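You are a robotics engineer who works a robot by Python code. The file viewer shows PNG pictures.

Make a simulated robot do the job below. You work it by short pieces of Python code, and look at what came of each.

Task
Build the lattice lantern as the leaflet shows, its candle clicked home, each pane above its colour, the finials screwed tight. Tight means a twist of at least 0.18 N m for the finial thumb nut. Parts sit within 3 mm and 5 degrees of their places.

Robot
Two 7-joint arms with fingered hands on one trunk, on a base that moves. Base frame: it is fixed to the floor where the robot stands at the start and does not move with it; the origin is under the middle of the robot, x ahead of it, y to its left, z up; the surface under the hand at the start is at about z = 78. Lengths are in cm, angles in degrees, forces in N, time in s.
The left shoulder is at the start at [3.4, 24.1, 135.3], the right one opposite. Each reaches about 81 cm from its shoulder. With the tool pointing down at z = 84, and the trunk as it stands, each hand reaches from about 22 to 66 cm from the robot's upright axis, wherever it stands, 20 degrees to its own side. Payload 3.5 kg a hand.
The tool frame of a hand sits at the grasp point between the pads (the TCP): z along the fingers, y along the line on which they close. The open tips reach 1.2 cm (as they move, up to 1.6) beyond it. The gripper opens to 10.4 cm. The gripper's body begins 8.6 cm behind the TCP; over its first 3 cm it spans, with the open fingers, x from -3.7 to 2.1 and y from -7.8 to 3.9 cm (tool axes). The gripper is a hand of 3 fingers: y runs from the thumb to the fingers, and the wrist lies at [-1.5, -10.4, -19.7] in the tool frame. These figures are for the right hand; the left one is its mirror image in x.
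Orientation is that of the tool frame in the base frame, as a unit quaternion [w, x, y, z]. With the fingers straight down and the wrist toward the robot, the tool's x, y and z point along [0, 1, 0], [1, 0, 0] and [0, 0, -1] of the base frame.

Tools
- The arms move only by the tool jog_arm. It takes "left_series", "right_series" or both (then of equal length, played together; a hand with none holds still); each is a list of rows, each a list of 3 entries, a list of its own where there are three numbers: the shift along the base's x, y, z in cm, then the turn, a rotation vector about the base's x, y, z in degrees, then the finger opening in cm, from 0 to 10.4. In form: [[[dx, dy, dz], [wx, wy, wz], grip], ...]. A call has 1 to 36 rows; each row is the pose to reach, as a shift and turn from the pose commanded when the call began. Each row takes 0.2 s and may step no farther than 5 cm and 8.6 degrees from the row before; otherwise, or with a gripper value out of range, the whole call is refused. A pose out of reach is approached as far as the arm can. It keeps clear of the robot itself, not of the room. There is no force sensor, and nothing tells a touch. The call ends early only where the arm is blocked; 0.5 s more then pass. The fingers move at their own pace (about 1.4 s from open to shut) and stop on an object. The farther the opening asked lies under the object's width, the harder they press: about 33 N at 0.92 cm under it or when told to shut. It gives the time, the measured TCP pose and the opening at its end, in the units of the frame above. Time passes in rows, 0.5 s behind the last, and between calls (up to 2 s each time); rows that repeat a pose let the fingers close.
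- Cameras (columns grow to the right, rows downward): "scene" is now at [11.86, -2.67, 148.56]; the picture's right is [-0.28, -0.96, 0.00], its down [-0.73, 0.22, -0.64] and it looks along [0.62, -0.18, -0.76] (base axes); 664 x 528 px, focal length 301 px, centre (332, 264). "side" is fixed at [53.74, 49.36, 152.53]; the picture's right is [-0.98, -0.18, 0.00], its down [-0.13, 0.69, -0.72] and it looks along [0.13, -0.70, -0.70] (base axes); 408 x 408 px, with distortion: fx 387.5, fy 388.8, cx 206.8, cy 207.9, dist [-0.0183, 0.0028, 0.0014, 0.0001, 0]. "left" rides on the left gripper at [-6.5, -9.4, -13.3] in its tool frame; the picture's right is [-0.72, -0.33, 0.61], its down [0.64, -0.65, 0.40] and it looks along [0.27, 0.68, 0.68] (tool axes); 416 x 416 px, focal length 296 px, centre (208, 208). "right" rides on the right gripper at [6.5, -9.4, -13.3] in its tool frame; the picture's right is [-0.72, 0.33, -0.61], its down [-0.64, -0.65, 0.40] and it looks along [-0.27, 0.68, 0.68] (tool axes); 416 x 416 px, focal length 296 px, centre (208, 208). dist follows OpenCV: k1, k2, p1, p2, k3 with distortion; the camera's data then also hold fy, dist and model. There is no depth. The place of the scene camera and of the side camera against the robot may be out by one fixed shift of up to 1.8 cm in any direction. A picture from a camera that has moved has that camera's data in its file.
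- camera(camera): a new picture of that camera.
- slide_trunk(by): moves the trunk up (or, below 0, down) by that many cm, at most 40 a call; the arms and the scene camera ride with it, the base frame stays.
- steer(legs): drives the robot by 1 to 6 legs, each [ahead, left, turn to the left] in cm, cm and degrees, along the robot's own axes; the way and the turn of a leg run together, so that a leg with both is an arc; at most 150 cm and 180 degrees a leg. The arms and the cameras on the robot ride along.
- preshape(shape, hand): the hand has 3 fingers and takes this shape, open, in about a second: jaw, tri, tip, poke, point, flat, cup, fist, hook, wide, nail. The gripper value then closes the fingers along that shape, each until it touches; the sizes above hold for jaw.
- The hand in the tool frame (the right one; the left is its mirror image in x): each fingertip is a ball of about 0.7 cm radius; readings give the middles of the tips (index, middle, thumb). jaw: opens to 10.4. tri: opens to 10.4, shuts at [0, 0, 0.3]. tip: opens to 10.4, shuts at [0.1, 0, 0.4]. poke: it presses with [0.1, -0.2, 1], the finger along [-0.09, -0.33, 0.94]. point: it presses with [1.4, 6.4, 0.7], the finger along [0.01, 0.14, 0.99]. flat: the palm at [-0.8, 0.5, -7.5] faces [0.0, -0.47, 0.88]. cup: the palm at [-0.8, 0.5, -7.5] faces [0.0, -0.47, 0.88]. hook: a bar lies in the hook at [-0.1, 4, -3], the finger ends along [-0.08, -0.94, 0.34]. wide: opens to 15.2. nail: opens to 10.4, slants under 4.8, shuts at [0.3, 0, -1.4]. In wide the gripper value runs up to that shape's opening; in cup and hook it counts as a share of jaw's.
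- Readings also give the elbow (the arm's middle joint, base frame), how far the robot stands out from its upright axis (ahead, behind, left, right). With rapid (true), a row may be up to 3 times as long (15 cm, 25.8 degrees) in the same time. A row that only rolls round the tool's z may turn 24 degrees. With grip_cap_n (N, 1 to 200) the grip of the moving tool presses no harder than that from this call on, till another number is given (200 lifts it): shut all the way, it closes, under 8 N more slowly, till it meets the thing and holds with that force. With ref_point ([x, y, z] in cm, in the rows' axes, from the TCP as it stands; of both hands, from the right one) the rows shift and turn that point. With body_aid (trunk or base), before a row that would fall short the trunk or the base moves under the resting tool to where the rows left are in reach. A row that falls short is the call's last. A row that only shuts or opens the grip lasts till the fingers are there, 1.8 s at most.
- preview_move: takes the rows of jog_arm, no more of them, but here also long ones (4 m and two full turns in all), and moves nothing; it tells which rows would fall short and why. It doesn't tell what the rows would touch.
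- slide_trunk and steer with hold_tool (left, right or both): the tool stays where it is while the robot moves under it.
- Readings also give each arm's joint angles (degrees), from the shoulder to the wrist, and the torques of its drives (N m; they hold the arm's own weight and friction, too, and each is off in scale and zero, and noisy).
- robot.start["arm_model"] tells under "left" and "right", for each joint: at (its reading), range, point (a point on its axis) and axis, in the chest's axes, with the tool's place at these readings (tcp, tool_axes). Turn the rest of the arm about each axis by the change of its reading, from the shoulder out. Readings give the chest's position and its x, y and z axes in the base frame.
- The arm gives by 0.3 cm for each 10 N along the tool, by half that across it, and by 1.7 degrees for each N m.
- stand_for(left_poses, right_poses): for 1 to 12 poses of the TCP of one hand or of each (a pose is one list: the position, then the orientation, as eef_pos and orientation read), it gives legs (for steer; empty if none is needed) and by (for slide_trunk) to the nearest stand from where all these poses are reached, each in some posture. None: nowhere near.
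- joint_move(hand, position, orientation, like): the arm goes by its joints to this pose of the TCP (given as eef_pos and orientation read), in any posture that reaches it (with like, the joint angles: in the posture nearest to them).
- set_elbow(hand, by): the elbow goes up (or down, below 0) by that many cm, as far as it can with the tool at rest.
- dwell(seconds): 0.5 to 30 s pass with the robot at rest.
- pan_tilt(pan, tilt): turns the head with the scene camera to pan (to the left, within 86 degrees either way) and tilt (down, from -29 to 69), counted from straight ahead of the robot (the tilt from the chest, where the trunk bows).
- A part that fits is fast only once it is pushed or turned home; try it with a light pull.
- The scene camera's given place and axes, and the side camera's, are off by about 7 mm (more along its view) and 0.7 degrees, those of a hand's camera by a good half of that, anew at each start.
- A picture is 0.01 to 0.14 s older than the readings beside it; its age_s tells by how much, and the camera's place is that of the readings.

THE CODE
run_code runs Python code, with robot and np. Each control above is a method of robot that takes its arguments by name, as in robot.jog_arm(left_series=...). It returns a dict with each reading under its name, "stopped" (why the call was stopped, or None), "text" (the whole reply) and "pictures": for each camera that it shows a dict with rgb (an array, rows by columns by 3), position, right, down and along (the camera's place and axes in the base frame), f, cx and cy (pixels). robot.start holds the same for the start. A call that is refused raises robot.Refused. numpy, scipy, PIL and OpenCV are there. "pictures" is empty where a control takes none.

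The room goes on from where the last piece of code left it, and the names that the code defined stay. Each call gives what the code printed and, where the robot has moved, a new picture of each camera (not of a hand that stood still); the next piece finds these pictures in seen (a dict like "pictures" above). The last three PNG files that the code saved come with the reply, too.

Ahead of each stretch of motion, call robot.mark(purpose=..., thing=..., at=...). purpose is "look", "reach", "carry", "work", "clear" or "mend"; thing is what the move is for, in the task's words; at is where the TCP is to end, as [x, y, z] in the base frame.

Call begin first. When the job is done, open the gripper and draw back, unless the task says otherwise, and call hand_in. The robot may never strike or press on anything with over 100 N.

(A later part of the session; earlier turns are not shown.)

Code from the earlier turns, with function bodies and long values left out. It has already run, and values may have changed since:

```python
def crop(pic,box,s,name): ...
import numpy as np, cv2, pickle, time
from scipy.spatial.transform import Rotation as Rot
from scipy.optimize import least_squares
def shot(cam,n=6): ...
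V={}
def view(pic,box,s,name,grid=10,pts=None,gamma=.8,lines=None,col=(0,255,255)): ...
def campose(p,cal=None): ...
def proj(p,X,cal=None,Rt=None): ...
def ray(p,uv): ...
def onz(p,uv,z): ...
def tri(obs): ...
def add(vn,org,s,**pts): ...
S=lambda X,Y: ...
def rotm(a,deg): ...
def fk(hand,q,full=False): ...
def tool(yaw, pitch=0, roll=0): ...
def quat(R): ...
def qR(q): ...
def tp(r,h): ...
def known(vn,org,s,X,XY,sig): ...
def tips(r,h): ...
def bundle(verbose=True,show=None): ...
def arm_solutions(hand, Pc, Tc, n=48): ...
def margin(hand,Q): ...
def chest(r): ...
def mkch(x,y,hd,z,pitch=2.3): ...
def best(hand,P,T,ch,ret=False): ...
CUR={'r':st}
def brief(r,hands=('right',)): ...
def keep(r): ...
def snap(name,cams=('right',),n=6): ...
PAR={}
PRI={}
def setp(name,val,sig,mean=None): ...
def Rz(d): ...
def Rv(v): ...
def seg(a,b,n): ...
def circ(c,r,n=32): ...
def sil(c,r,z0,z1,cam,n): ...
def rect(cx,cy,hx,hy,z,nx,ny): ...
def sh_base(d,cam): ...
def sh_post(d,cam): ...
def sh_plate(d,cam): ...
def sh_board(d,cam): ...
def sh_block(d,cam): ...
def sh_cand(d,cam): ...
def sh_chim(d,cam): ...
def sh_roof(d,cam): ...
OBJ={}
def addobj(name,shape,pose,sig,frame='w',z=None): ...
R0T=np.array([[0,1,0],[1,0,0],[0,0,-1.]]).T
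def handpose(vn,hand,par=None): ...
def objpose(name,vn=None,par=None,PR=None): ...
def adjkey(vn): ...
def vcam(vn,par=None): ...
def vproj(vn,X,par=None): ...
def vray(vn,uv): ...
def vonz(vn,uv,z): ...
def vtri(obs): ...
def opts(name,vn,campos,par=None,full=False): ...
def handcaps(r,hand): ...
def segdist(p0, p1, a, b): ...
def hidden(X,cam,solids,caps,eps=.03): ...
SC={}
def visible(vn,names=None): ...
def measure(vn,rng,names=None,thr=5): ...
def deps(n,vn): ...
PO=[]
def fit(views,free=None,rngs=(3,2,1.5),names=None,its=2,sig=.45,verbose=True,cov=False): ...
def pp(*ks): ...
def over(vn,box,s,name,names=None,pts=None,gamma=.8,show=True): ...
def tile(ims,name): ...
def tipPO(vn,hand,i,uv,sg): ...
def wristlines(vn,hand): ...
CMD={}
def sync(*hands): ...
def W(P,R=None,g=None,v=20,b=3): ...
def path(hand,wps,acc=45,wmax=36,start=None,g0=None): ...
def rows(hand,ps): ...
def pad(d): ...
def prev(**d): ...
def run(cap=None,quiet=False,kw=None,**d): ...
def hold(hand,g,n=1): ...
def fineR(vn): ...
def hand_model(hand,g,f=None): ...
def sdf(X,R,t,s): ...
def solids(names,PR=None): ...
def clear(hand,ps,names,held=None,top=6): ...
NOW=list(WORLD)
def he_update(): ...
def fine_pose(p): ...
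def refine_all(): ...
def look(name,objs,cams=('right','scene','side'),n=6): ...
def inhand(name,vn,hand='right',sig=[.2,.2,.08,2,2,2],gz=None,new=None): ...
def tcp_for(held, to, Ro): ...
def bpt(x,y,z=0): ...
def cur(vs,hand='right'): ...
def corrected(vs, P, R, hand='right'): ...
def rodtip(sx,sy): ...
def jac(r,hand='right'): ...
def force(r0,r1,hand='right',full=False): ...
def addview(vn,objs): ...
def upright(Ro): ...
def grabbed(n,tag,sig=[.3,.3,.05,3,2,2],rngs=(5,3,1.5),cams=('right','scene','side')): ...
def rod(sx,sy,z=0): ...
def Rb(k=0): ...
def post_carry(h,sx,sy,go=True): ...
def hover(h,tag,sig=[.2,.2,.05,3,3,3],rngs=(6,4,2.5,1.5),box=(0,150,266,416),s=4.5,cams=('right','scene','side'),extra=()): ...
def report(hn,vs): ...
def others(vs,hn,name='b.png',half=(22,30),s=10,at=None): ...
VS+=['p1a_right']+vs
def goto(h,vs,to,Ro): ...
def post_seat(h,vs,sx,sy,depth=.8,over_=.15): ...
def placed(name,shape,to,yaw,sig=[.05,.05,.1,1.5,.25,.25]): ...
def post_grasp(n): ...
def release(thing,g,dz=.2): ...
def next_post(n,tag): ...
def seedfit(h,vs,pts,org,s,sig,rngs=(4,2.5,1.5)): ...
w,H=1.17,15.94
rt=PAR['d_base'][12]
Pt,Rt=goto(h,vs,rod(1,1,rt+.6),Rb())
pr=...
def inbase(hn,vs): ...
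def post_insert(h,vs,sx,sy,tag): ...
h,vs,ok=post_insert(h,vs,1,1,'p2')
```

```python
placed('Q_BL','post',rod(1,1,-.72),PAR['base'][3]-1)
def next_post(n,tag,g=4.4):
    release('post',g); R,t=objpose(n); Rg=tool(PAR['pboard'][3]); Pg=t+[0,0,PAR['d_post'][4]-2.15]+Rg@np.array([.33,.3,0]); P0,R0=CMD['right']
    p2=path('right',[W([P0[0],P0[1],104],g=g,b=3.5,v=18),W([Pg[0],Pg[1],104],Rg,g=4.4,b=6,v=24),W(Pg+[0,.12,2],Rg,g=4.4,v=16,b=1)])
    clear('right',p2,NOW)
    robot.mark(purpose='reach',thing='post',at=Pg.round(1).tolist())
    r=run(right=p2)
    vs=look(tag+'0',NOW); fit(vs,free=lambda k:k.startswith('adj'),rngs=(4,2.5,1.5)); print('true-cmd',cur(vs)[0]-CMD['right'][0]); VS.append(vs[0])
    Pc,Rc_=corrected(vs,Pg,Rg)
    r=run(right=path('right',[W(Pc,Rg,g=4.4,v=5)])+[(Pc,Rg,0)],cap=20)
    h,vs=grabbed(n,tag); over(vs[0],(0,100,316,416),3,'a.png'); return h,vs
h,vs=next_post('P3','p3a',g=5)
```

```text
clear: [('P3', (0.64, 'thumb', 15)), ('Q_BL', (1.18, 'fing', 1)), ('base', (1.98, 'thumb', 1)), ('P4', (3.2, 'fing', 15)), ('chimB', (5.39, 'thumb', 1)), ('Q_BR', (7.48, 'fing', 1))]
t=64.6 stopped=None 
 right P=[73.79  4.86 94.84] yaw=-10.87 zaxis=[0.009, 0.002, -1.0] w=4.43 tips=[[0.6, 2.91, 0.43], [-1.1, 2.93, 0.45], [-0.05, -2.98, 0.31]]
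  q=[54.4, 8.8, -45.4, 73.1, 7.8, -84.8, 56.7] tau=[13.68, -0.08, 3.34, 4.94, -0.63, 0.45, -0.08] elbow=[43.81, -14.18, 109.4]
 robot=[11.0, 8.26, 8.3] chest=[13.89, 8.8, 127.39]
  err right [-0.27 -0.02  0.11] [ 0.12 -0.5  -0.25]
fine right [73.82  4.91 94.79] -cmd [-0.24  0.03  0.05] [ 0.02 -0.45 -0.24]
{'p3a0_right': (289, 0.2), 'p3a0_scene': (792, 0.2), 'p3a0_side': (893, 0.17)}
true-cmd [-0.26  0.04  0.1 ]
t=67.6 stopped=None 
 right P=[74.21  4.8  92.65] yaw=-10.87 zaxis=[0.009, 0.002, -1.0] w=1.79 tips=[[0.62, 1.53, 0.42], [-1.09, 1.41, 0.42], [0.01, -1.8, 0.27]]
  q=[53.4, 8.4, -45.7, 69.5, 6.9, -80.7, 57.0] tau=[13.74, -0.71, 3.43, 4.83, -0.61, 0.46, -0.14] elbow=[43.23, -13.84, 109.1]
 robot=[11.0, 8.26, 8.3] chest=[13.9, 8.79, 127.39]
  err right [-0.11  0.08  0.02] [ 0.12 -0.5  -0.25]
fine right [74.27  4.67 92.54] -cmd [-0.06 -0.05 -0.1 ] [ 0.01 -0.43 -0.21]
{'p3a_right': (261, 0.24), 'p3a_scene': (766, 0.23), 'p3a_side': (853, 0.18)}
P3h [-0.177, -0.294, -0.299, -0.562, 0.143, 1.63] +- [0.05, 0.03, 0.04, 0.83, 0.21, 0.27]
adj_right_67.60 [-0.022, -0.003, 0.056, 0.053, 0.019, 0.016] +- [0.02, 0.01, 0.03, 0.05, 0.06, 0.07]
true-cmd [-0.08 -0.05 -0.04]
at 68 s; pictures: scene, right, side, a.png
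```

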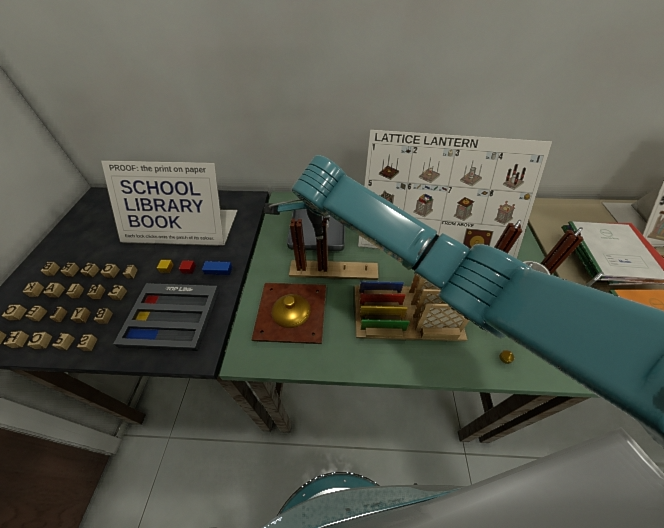

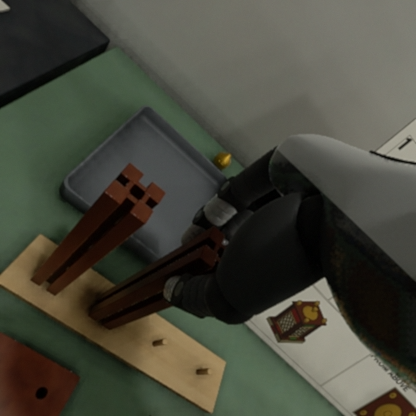

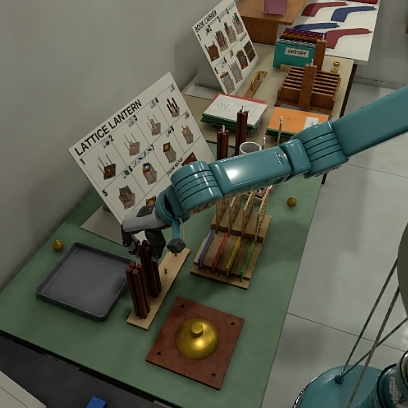

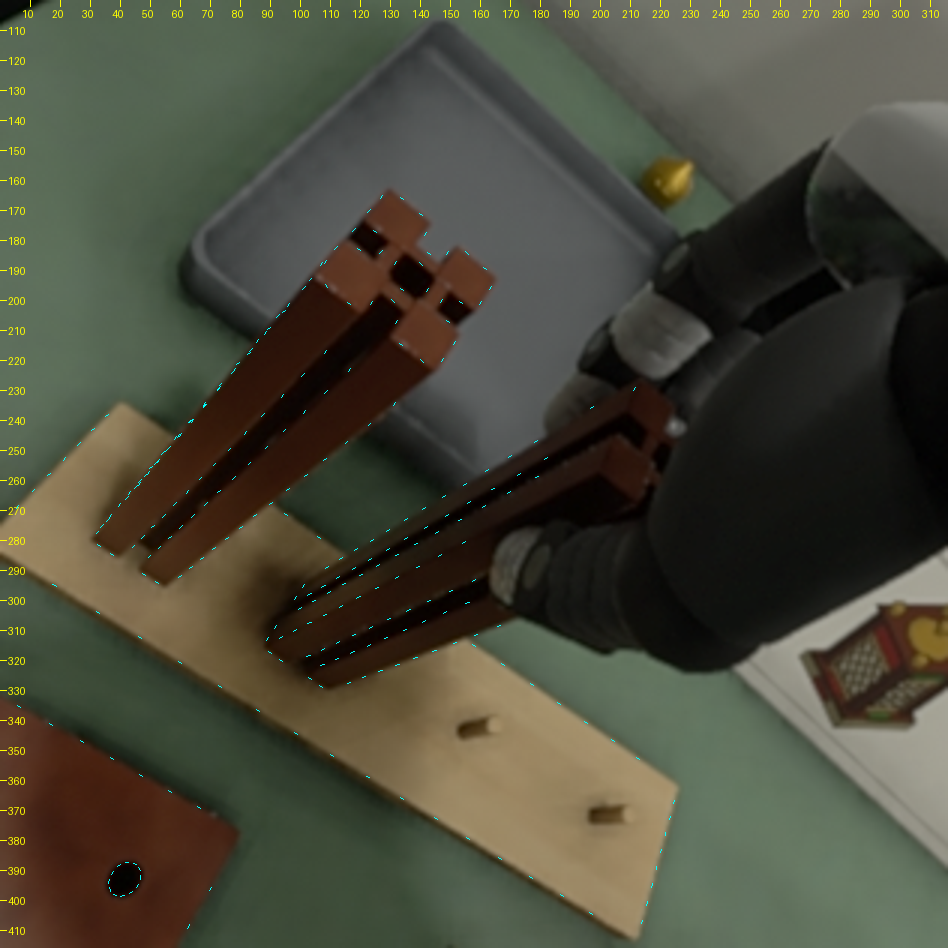

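```python
PAR[h][4:6]=[0,.5]
r=post_carry(h,-1,-1)
h,vs=hover(h,'p3b',sig=[.3,.3,.06,4,3,3]); others(vs,h,half=(28,45))
```

```text
clear: [('pboard*', (0.66, 'held', 1)), ('base*', (1.22, 'held', 19)), ('table*', (1.35, 'held', 1)), ('P4', (2.75, 'fing', 1)), ('P4*', (3.18, 'held', 1)), ('roof*', (4.32, 'held', 1))]
t=71.9 stopped=None 
 right P=[ 50.32 -43.73 112.42] yaw=-12.50 zaxis=[0.008, -0.001, -1.0] w=1.63 tips=[[0.48, 1.53, 0.45], [-1.09, 1.41, 0.42], [-0.13, -1.72, 0.3]]
  q=[54.1, 125.2, -60.3, 117.4, 92.5, -40.3, 24.9] tau=[0.68, 8.7, 6.1, -0.63, -0.22, 0.52, -0.11] elbow=[12.01, -42.23, 138.23]
 robot=[11.0, 8.26, 8.3] chest=[13.84, 8.86, 127.16]
  err right [ 0.08 -0.06 -0.13] [ 0.06  0.   -0.06]
fine right [ 50.3  -43.83 112.41] -cmd [ 0.06 -0.16 -0.13] [0.16 0.01 0.07]
{'p3b_right': (471, 0.48), 'p3b_scene': (1329, 0.24), 'p3b_side': (1434, 0.2)}
p3b_h [-0.13, -0.339, -0.266, -0.782, -0.325, 1.959] +- [0.05, 0.03, 0.05, 0.63, 0.19, 0.26]
adj_right_71.90 [-0.015, 0.09, -0.005, 0.052, 0.008, 0.051] +- [0.03, 0.03, 0.04, 0.06, 0.06, 0.08]
true-cmd [ 0.05 -0.07 -0.14] [0.21 0.02 0.12]
in base: pos [-6.037, -5.924, 17.691] yaw -0.10 lean [1.52 0.12]
at 72 s; pictures: scene, right, side, a.png, b.png
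```

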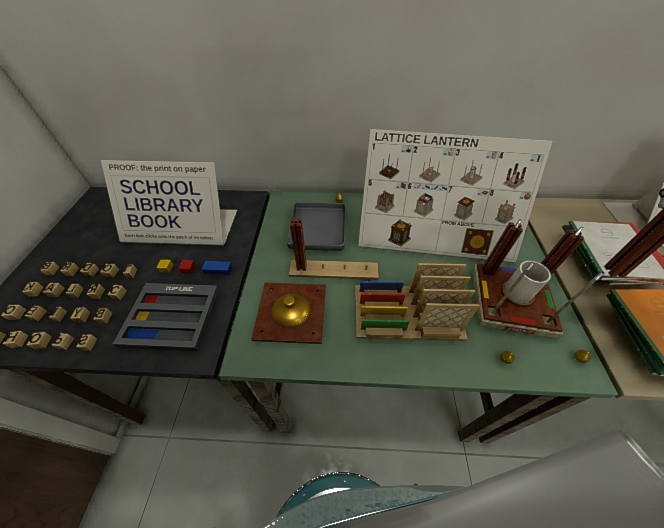

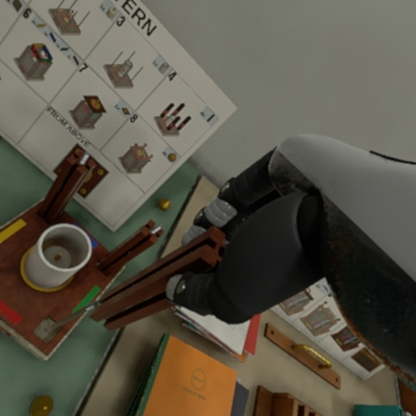

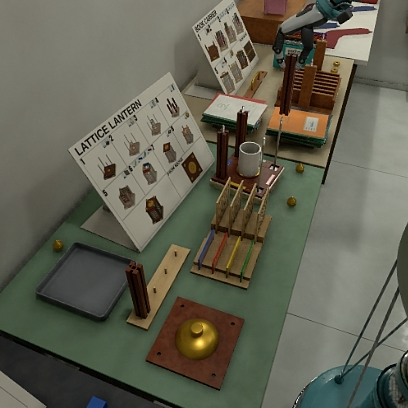

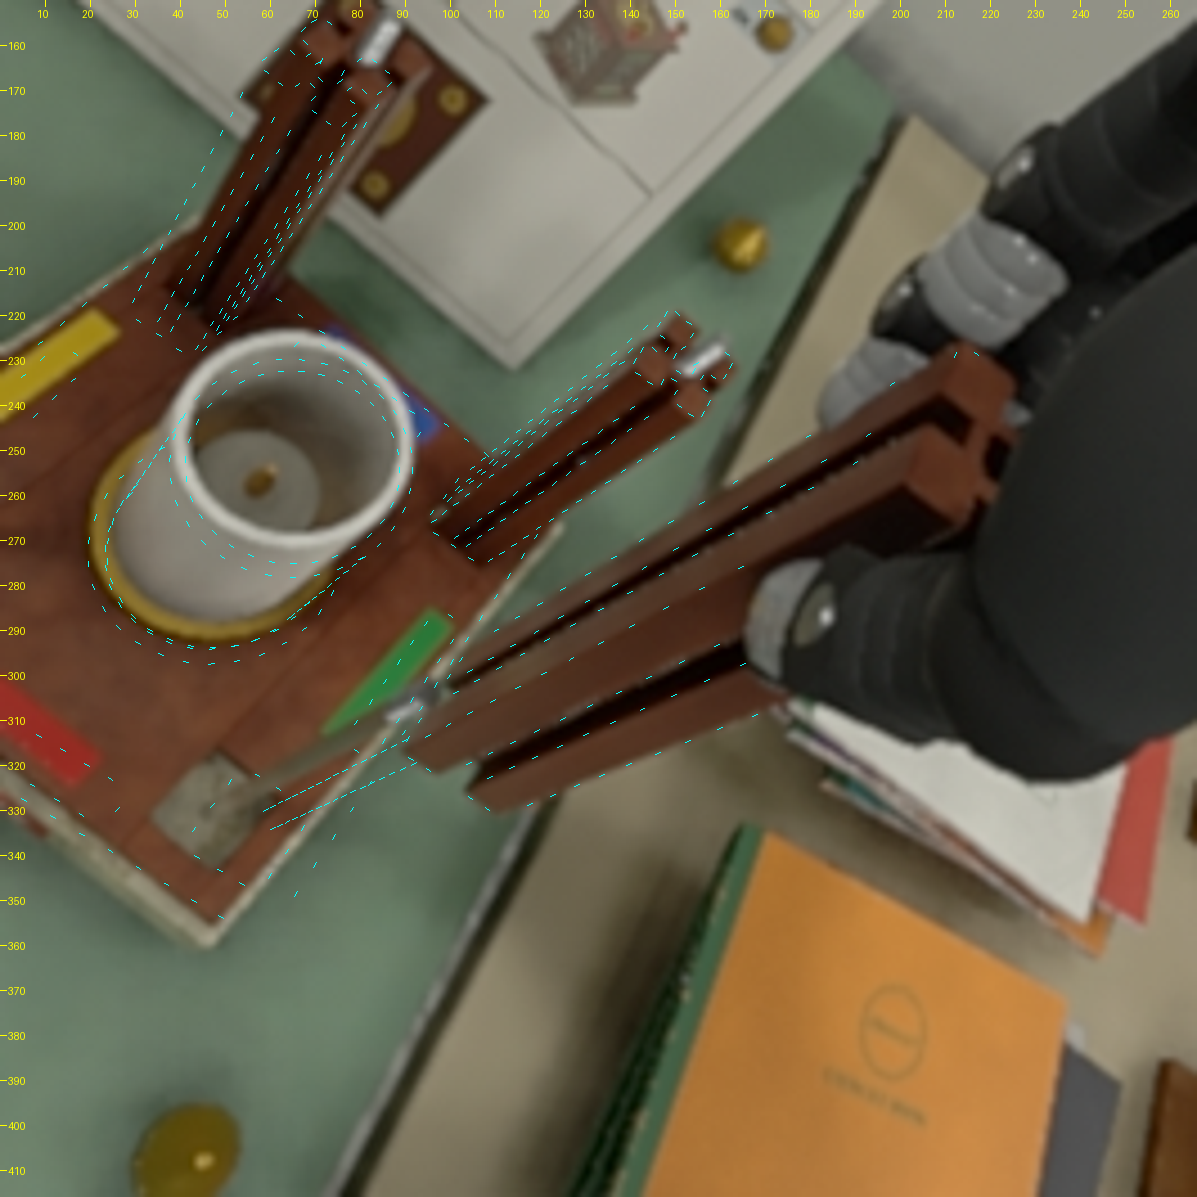

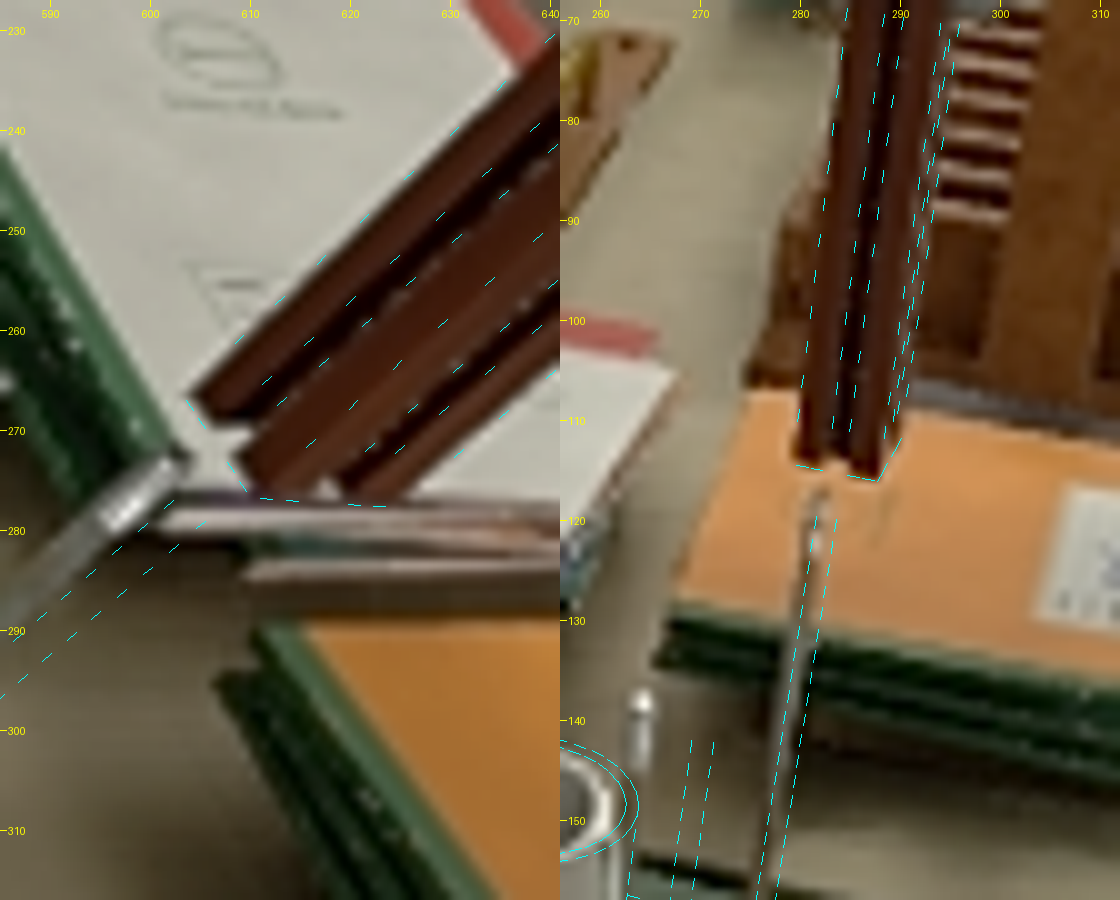

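```python
tile([over(vn,(205,95,305,215),4.5,None,names=['base']) for vn in ['p2f_side','p3a0_side','p3b_side']],'a.png')
tile([over(vn,(465,210,625,350),3,None,names=['base']) for vn in ['p2f_scene','p3a0_scene','p3b_scene']],'b.png')
tile([view(V[vn],(150,20,408,260),2.8,None) for vn in ['p2f_side','p3a0_side']],'c.png')
```

```text
at 72 s; pictures: a.png, b.png, c.png
```

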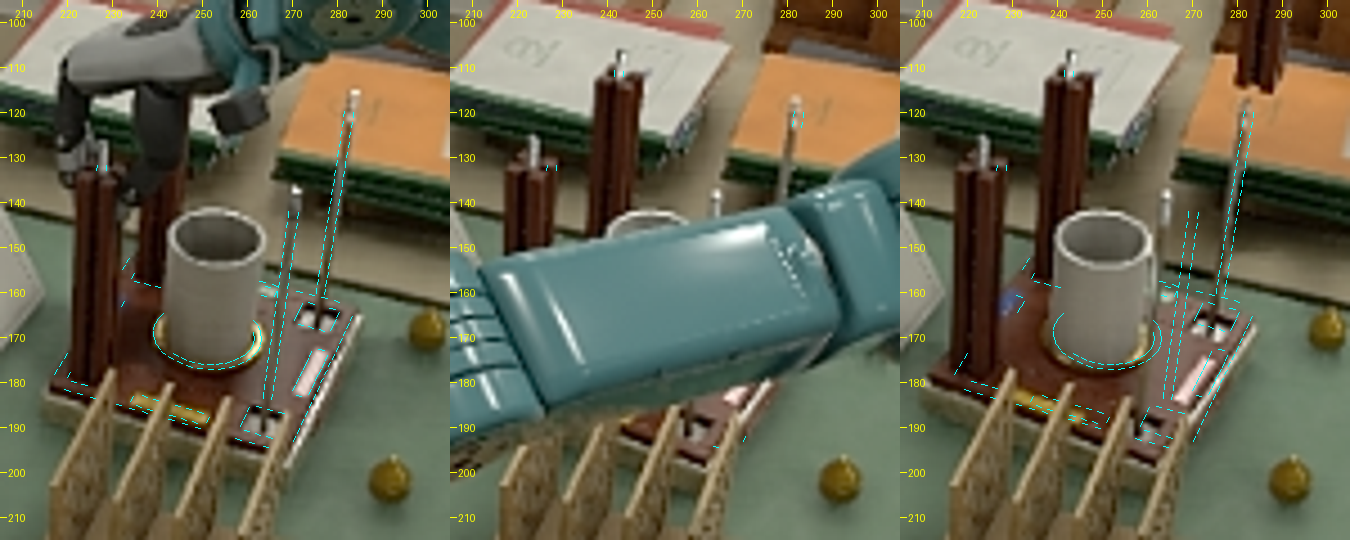

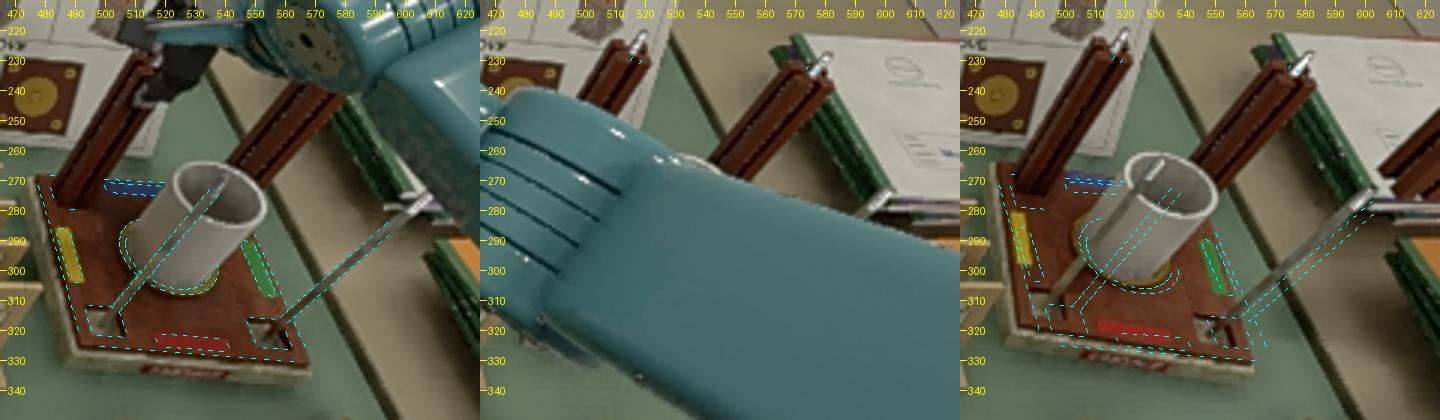

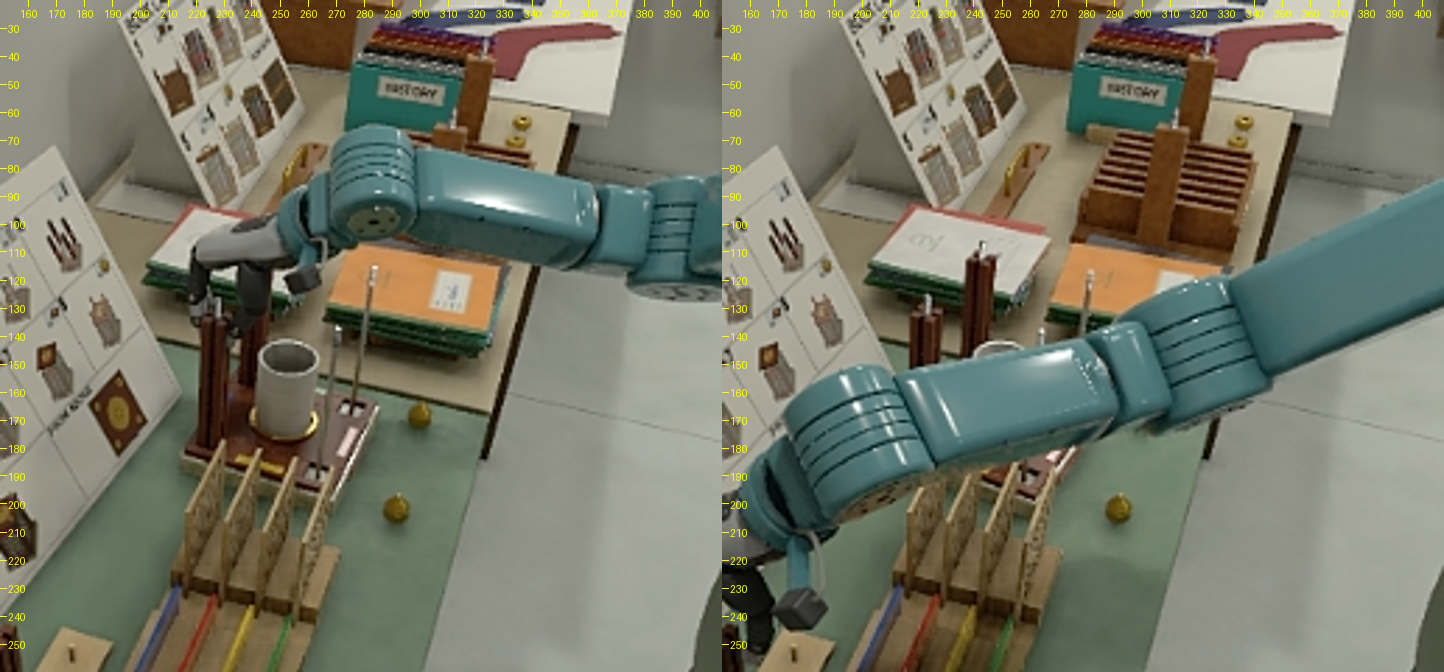

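```python
src=r'''
BASEOF={}
def objpose(name,vn=None,par=None,PR=None):
    par=par or PAR; o=OBJ[name]; q=par[name]; t=q[:3].copy()
    if o['z']:
        for zz in o['z'].split('+'): t[2]+=par[zz][0]
    R=Rz(q[3])@Rv([q[4],q[5],0])
    if o['frame']=='b':
        B,tb=objpose(BASEOF.get(vn,'base'),None,par); return B@R,tb+B@t
    if o['frame']!='w':
        P,T=PR if PR is not None else handpose(vn,o['frame'],par); G=T@R0T.T
        if 'gz' in o: t=t-R@np.array([0,0,o['gz']])
        return G@R,P+G@t
    return R,t
def deps(n,vn):
    o=OBJ[n]; k=[n,'d_'+o['shape']]
    if o['z']: k+=o['z'].split('+')
    if o['frame']=='b': k.append(BASEOF.get(vn,'base'))
    elif o['frame']!='w': k.append('adj_%s_%.2f'%(o['frame'],V[vn]['r']['time']))
    return list(dict.fromkeys(k))
def rebase(newviews,guess=None):
    old='base%d'%len(set(BASEOF.values())); OBJ[old]=dict(OBJ['base']); PAR[old]=PAR['base'].copy(); PRI[old]=PRI['base']
    for vn in SC:
        if vn not in newviews and 'base' in SC[vn]: SC[vn]=[old if n=='base' else n for n in SC[vn]]; BASEOF[vn]=old
    for i,o in enumerate(PO):
        if o[1]=='base' and o[0] not in newviews: PO[i]=(o[0],old)+o[2:]
    setp('base',PAR['base'] if guess is None else guess,[.5,.5,.02,3,1e-4,1e-4])
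def placed(name,shape,tl,yaw=0,sig=[.05,.05,.1,1.5,.25,.25]):
    addobj(name,shape,[*tl,yaw,0,0],sig,frame='b')
    if name not in NOW: NOW.append(name)
'''
open('baselib.py','w').write(src)
B,tb=objpose('base'); loc={n:(B.T@(PAR[n][:3]-tb),PAR[n][3]-PAR['base'][3]) for n in ['candB','chimB','Q_BR','Q_BL']}
exec(src); a=PAR['d_base'][0]
addobj('candB','cand',[*loc['candB'][0],0,0,0],[.1,.1,.2,1e-4,1e-4,1e-4],frame='b')
placed('chimB','chim',[0,0,0],0,[.07,.07,.05,1e-4,1e-4,1e-4]); PAR['chimB'][:3]=loc['chimB'][0]
placed('Q_BR','post',[a,-a,-.72]); placed('Q_BL','post',[a,a,-.72])
new=[vn for vn in SC if vn.startswith('p3')]
piv=rod(1,-1); g=PAR['base'].copy(); g[:3]=piv+Rz(-5.5)@(g[:3]-piv); g[3]-=5.5
rebase(new,g)
fit(vs,free=lambda k:k=='base',rngs=(6,4,3)); pp('base')
# the placed parts may have shifted in their play too
for n in ['chimB','Q_BR','Q_BL']:
    OBJ[n+'0']=dict(OBJ[n]); PAR[n+'0']=PAR[n].copy(); PRI[n+'0']=PRI[n]
    for vn in BASEOF: SC[vn]=[n+'0' if m==n else m for m in SC[vn]]
fit(vs,free=lambda k:k in('base',h,'chimB','Q_BR','Q_BL') or k.startswith('adj'),rngs=(3,2,1.5,1.5)); pp('base','base0',h,'chimB','Q_BR','Q_BL',adjkey(vs[0])); report(h,vs)
over(vs[0],(0,130,266,416),4.5,'a.png'); others(vs,h,half=(28,45))
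```

```text
{'p3b_right': (619, 0.31), 'p3b_scene': (1421, 0.19), 'p3b_side': (1473, 0.19)}
base [57.661, -39.291, 81.113, -19.473, 0.0, 0.0] +- [0.01, 0.01, 0.01, 0.06, 0.0, 0.0]
{'p3b_right': (613, 0.24), 'p3b_scene': (1416, 0.15), 'p3b_side': (1461, 0.15)}
base [57.691, -39.352, 81.11, -19.494, 0.0, 0.0] +- [0.02, 0.03, 0.02, 0.11, 0.0, 0.0]
base0 [56.948, -39.581, 81.11, -13.007, 0.0, 0.0] +- 0
p3b_h [-0.144, -0.33, -0.263, -0.644, -0.367, 1.937] +- [0.05, 0.03, 0.05, 0.65, 0.18, 0.26]
chimB [0.1, 0.065, 0.044, 0.0, 0.0, 0.0] +- [0.02, 0.02, 0.04, 0.0, 0.0, 0.0]
Q_BR [5.782, -5.781, -0.784, 0.833, -0.043, -0.05] +- [0.04, 0.03, 0.05, 0.84, 0.15, 0.18]
Q_BL [5.81, 5.815, -0.77, -0.065, -0.05, 0.044] +- [0.03, 0.03, 0.05, 0.79, 0.13, 0.17]
adj_right_71.90 [-0.007, 0.072, 0.006, 0.025, -0.034, 0.012] +- [0.03, 0.04, 0.04, 0.06, 0.06, 0.08]
true-cmd [ 0.05 -0.09 -0.13] [ 0.18 -0.03  0.08]
in base: pos [-5.937, -7.052, 17.704] yaw 6.48 lean [1.42 0.34]
at 72 s; pictures: a.png, b.png
```

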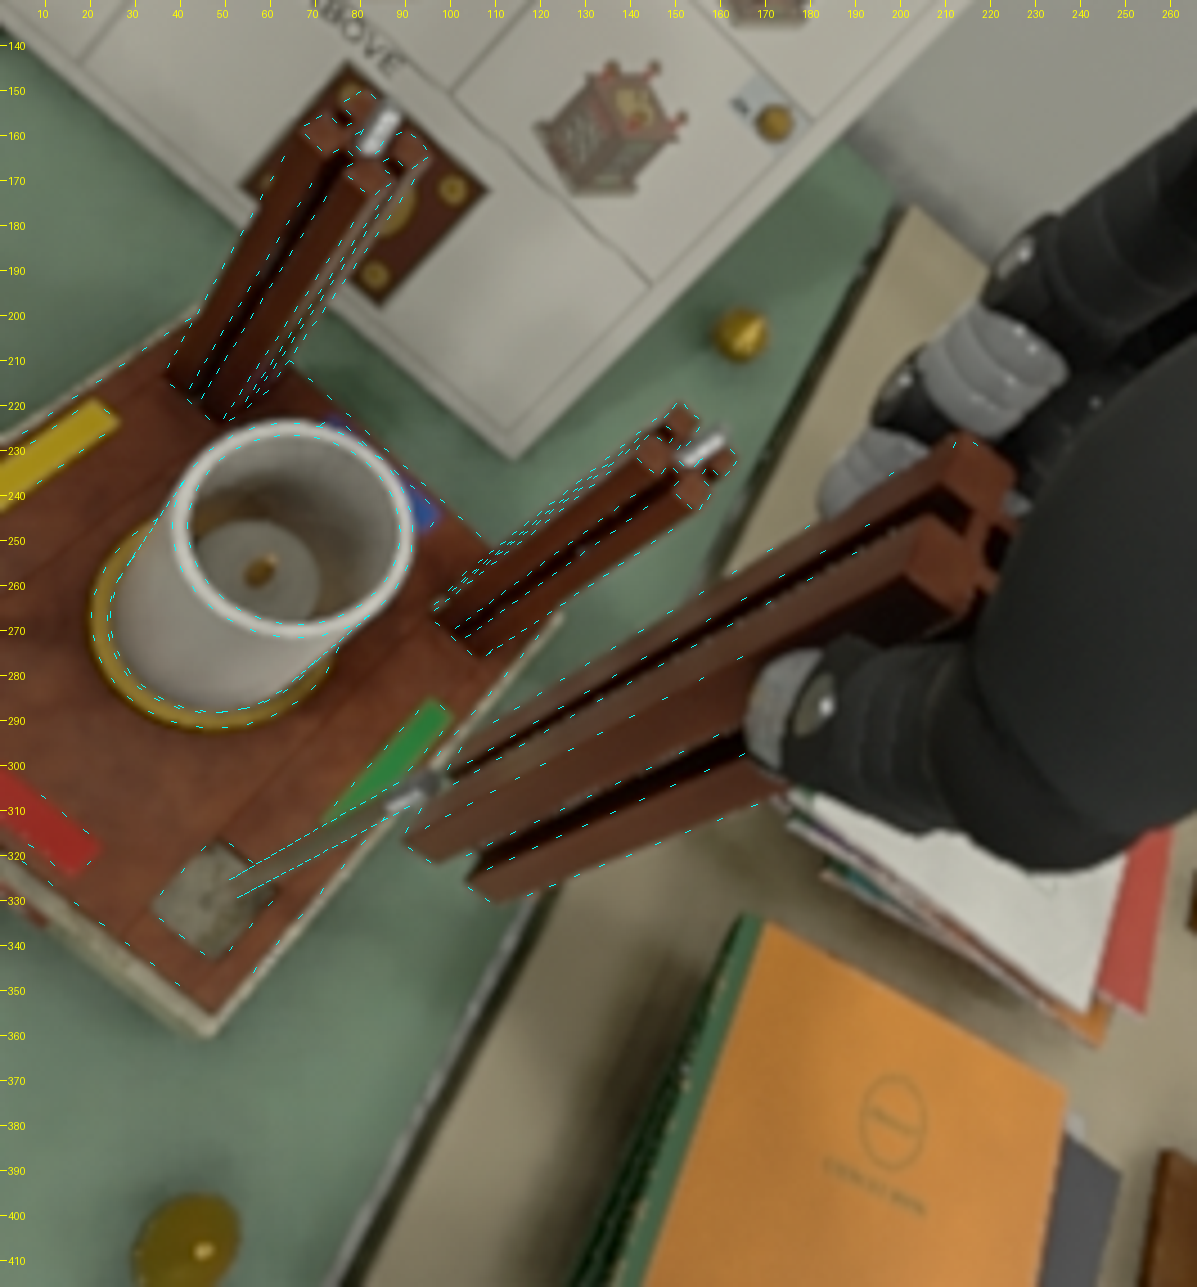

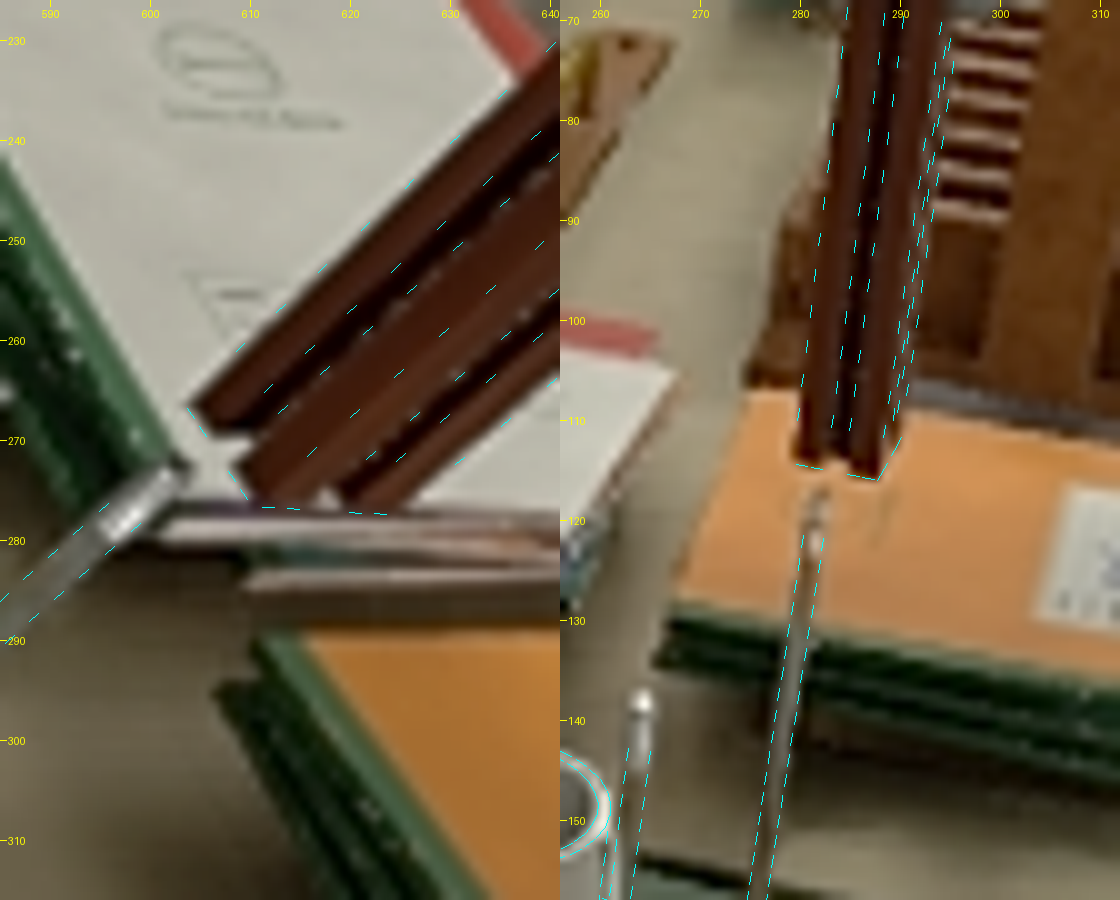

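```python
VS+=vs
rt=PAR['d_base'][12]
Pt,Rt=goto(h,vs,rod(-1,-1,rt+.5),Rb())
pr=path('right',[W(Pt,Rt,v=3)],wmax=20)
prev(right=pr+path('right',[W(Pt-[0,0,18.3])],start=(Pt,Rt)))
r=run(right=pr)
h,vs=hover(h,'p3c',sig=[.2,.2,.06,3,2,2],rngs=(4,2,1.5),extra=('base',))
p,Rl=inbase(h,vs); e=np.hypot(p[0]+a,p[1]+a); print(e)
if e<.2: h,vs,ok=post_insert(h,vs,-1,-1,'p3')
```

```text
15 rows: every row is in reach
right fingertips at the last pose, as now bent (base frame): [[52.0, -42.6, 93.7], [51.5, -44.1, 93.7], [48.7, -42.1, 93.7]]
t=73.4 stopped=None 
 right P=[ 50.4  -42.6  112.53] yaw=-18.90 zaxis=[0.035, -0.007, -0.999] w=1.63 tips=[[0.48, 1.53, 0.45], [-1.09, 1.41, 0.42], [-0.06, -1.79, 0.29]]
  q=[52.0, 126.2, -58.7, 122.3, 81.8, -40.6, 42.3] tau=[0.39, 8.03, 5.98, -0.94, -0.43, 0.5, -0.1] elbow=[12.16, -41.47, 139.1]
 robot=[11.0, 8.26, 8.3] chest=[13.85, 8.86, 127.16]
  err right [-0.08 -0.08  0.09] [ 0.07 -0.08  0.03]
fine right [ 50.39 -42.6  112.37] -cmd [-0.09 -0.08 -0.07] [ 0.13 -0.04  0.23]
{'p3c_right': (602, 0.24), 'p3c_scene': (1428, 0.16), 'p3c_side': (1462, 0.16)}
p3c_h [-0.097, -0.344, -0.256, -1.018, -0.377, 2.027] +- [0.05, 0.03, 0.04, 0.59, 0.16, 0.22]
adj_right_73.40 [-0.004, -0.06, 0.023, -0.041, 0.012, 0.031] +- [0.03, 0.03, 0.03, 0.06, 0.05, 0.07]
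base [57.689, -39.32, 81.121, -19.557, 0.0, 0.0] +- [0.02, 0.03, 0.02, 0.08, 0.0, 0.0]
true-cmd [-0.09 -0.14 -0.05] [ 0.09 -0.03  0.26]
in base: pos [-5.862, -5.955, 17.665] yaw -0.13 lean [0.08 0.09]
0.17828015907311676
t=74.7 stopped=None 
 right P=[ 50.55 -42.39 111.2 ] yaw=-18.81 zaxis=[0.035, -0.007, -0.999] w=1.63 tips=[[0.48, 1.53, 0.45], [-1.09, 1.41, 0.42], [-0.06, -1.79, 0.29]]
  q=[51.6, 125.2, -60.4, 122.9, 78.5, -39.3, 44.8] tau=[0.95, 8.15, 5.58, -0.71, -0.46, 0.52, -0.11] elbow=[12.84, -42.05, 138.58]
 robot=[11.0, 8.26, 8.3] chest=[13.84, 8.86, 127.16]
  err right [-0.03  0.01  0.03] [ 0.01  0.02 -0.  ]
fine right [ 50.62 -42.47 111.11] -cmd [ 0.05 -0.07 -0.06] [ 0.11 -0.15  0.09]
{'p3e_right': (590, 0.23), 'p3e_scene': (1430, 0.16), 'p3e_side': (1462, 0.16)}
p3e_h [-0.083, -0.353, -0.227, -1.02, -0.437, 2.149] +- [0.06, 0.04, 0.07, 0.58, 0.21, 0.29]
adj_right_74.70 [-0.135, 0.007, -0.021, -0.025, 0.143, -0.004] +- [0.03, 0.03, 0.03, 0.06, 0.06, 0.07]
true-cmd [-0.09 -0.06 -0.08] [ 0.08 -0.01  0.09]
in base: pos [-5.838, -5.741, 16.39] yaw -0.18 lean [0.14 0.07]
clear: [('base', (-0.38, 'thumb', 12)), ('chimB', (4.91, 'fing', 12)), ('Q_BR', (5.89, 'fing', 12))]
t=77.4 stopped=None 
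 right P=[ 50.59 -42.54  94.02] yaw=-18.81 zaxis=[0.045, -0.007, -0.999] w=1.62 tips=[[0.48, 1.53, 0.45], [-1.09, 1.41, 0.42], [0.12, -1.77, 0.29]]
  q=[59.2, 108.0, -93.6, 116.5, 29.6, -29.0, 79.8] tau=[2.13, 7.12, 5.02, 0.67, -0.37, 0.28, -0.17] elbow=[17.95, -44.7, 130.7]
 robot=[11.0, 8.26, 8.3] chest=[13.84, 8.86, 127.16]
  err right [ 0.03 -0.07  0.11] [-0.02 -0.4  -0.18]
[-1.19  0.64 -0.14]
fine right [ 50.57 -42.61  93.91] -cmd [ 0.   -0.14 -0.  ] [-0.   -0.25 -0.16]
{'p3f_right': (528, 0.19), 'p3f_scene': (1382, 0.15), 'p3f_side': (1396, 0.16)}
p3f_h [-0.094, -0.295, -0.209, -2.245, -0.632, 2.605] +- [0.06, 0.04, 0.08, 0.75, 0.34, 0.52]
adj_right_77.40 [-0.018, 0.044, 0.129, -0.001, -0.04, -0.0] +- [0.01, 0.01, 0.02, 0.05, 0.07, 0.05]
true-cmd [-0.02 -0.1   0.13] [-0.   -0.29 -0.16]
in base: pos [-5.764, -5.776, -0.645] yaw -1.48 lean [0.17 0.13]
at 77 s; pictures: scene, right, side, a.png, b.png
```

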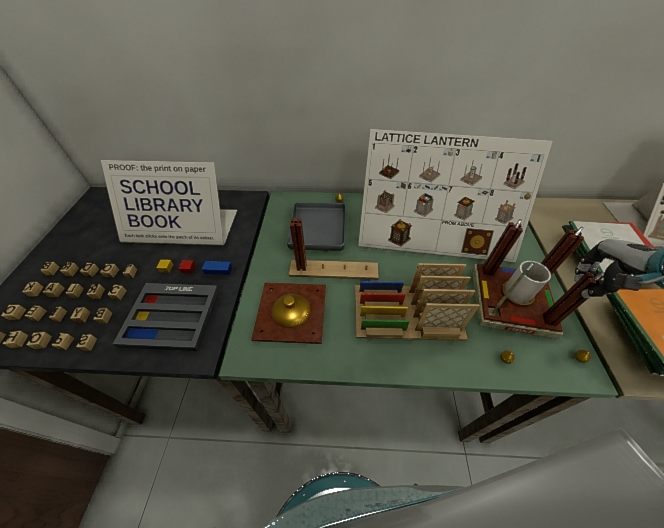

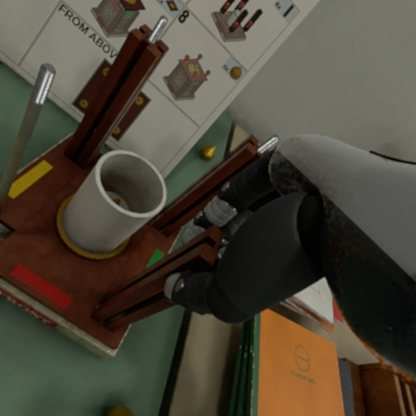

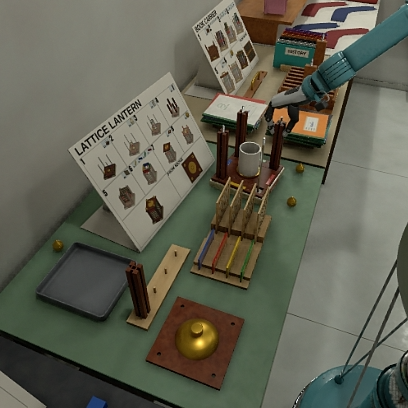

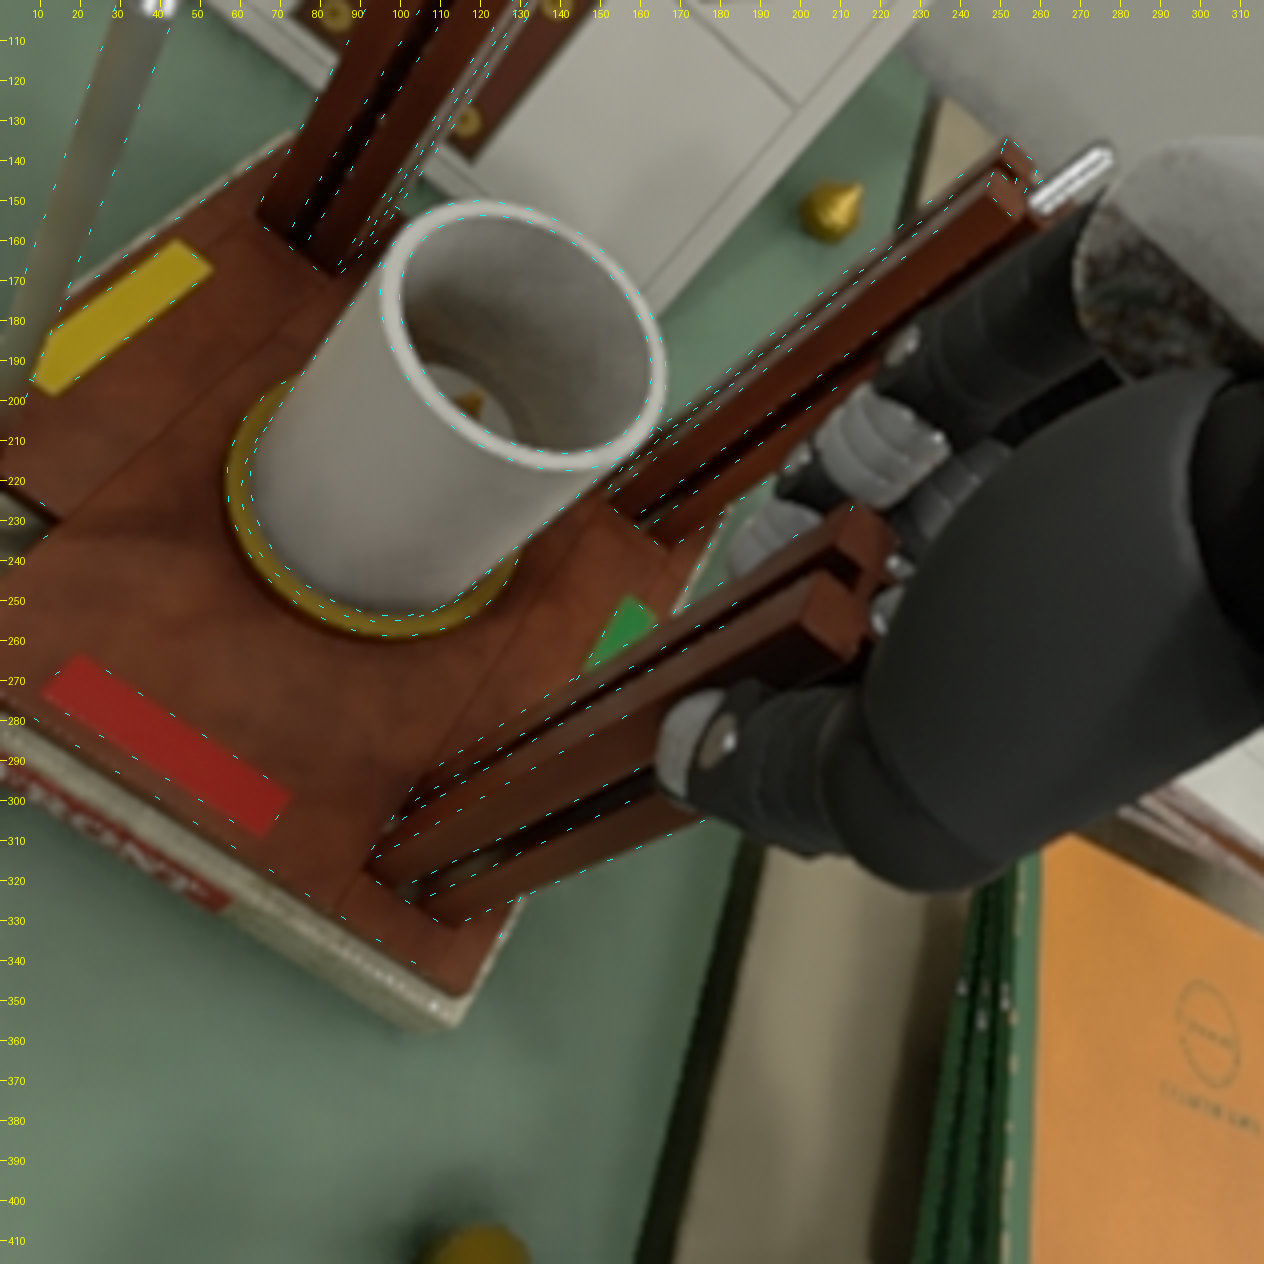

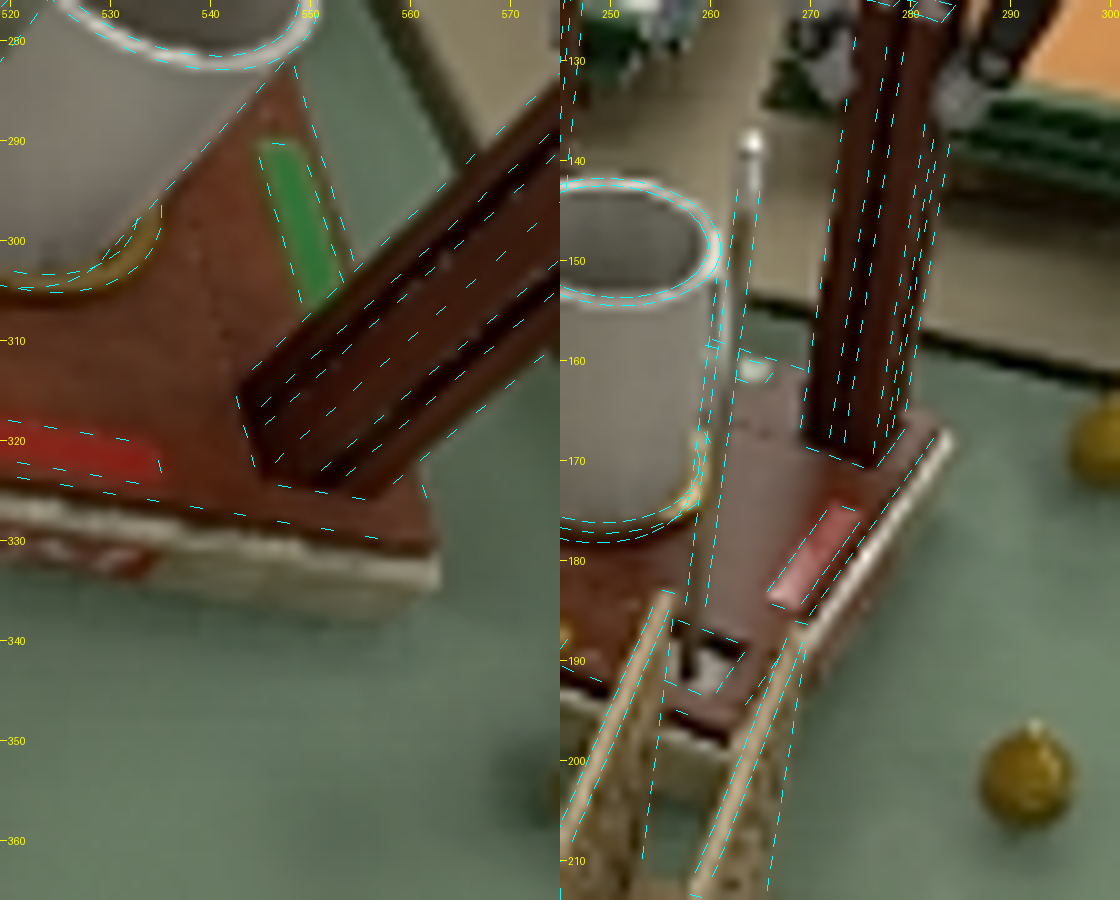

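```python
placed('Q_FR','post',[-a,-a,-.75],-1)
R,t=objpose('P4'); Rg=tool(PAR['pboard'][3]); Pg=t+[0,0,PAR['d_post'][4]-2.15]+Rg@np.array([.33,.3,0]); P0,R0=CMD['right']
p2=path('right',[W([P0[0],P0[1],104],g=4.4,b=3.5,v=18),W([Pg[0],Pg[1],104],Rg,g=4.4,b=6,v=24),W(Pg+[0,.12,2],Rg,g=4.4,v=16,b=1)])
rr=prev(right=p2); print({k:v for k,v in rr.items() if k not in('pictures','text')})
```

```text
19 rows: every row is in reach
right fingertips at the last pose, as now bent (base frame): [[76.6, 10.5, 94.3], [76.3, 8.9, 94.3], [73.3, 10.7, 94.4]]
{'stopped': None, 'every row is in reach': '', 'right fingertips at the last pose, as now bent (base frame)': [[76.6, 10.5, 94.3], [76.3, 8.9, 94.3], [73.3, 10.7, 94.4]]}
at 77 s; pictures: scene, side
```

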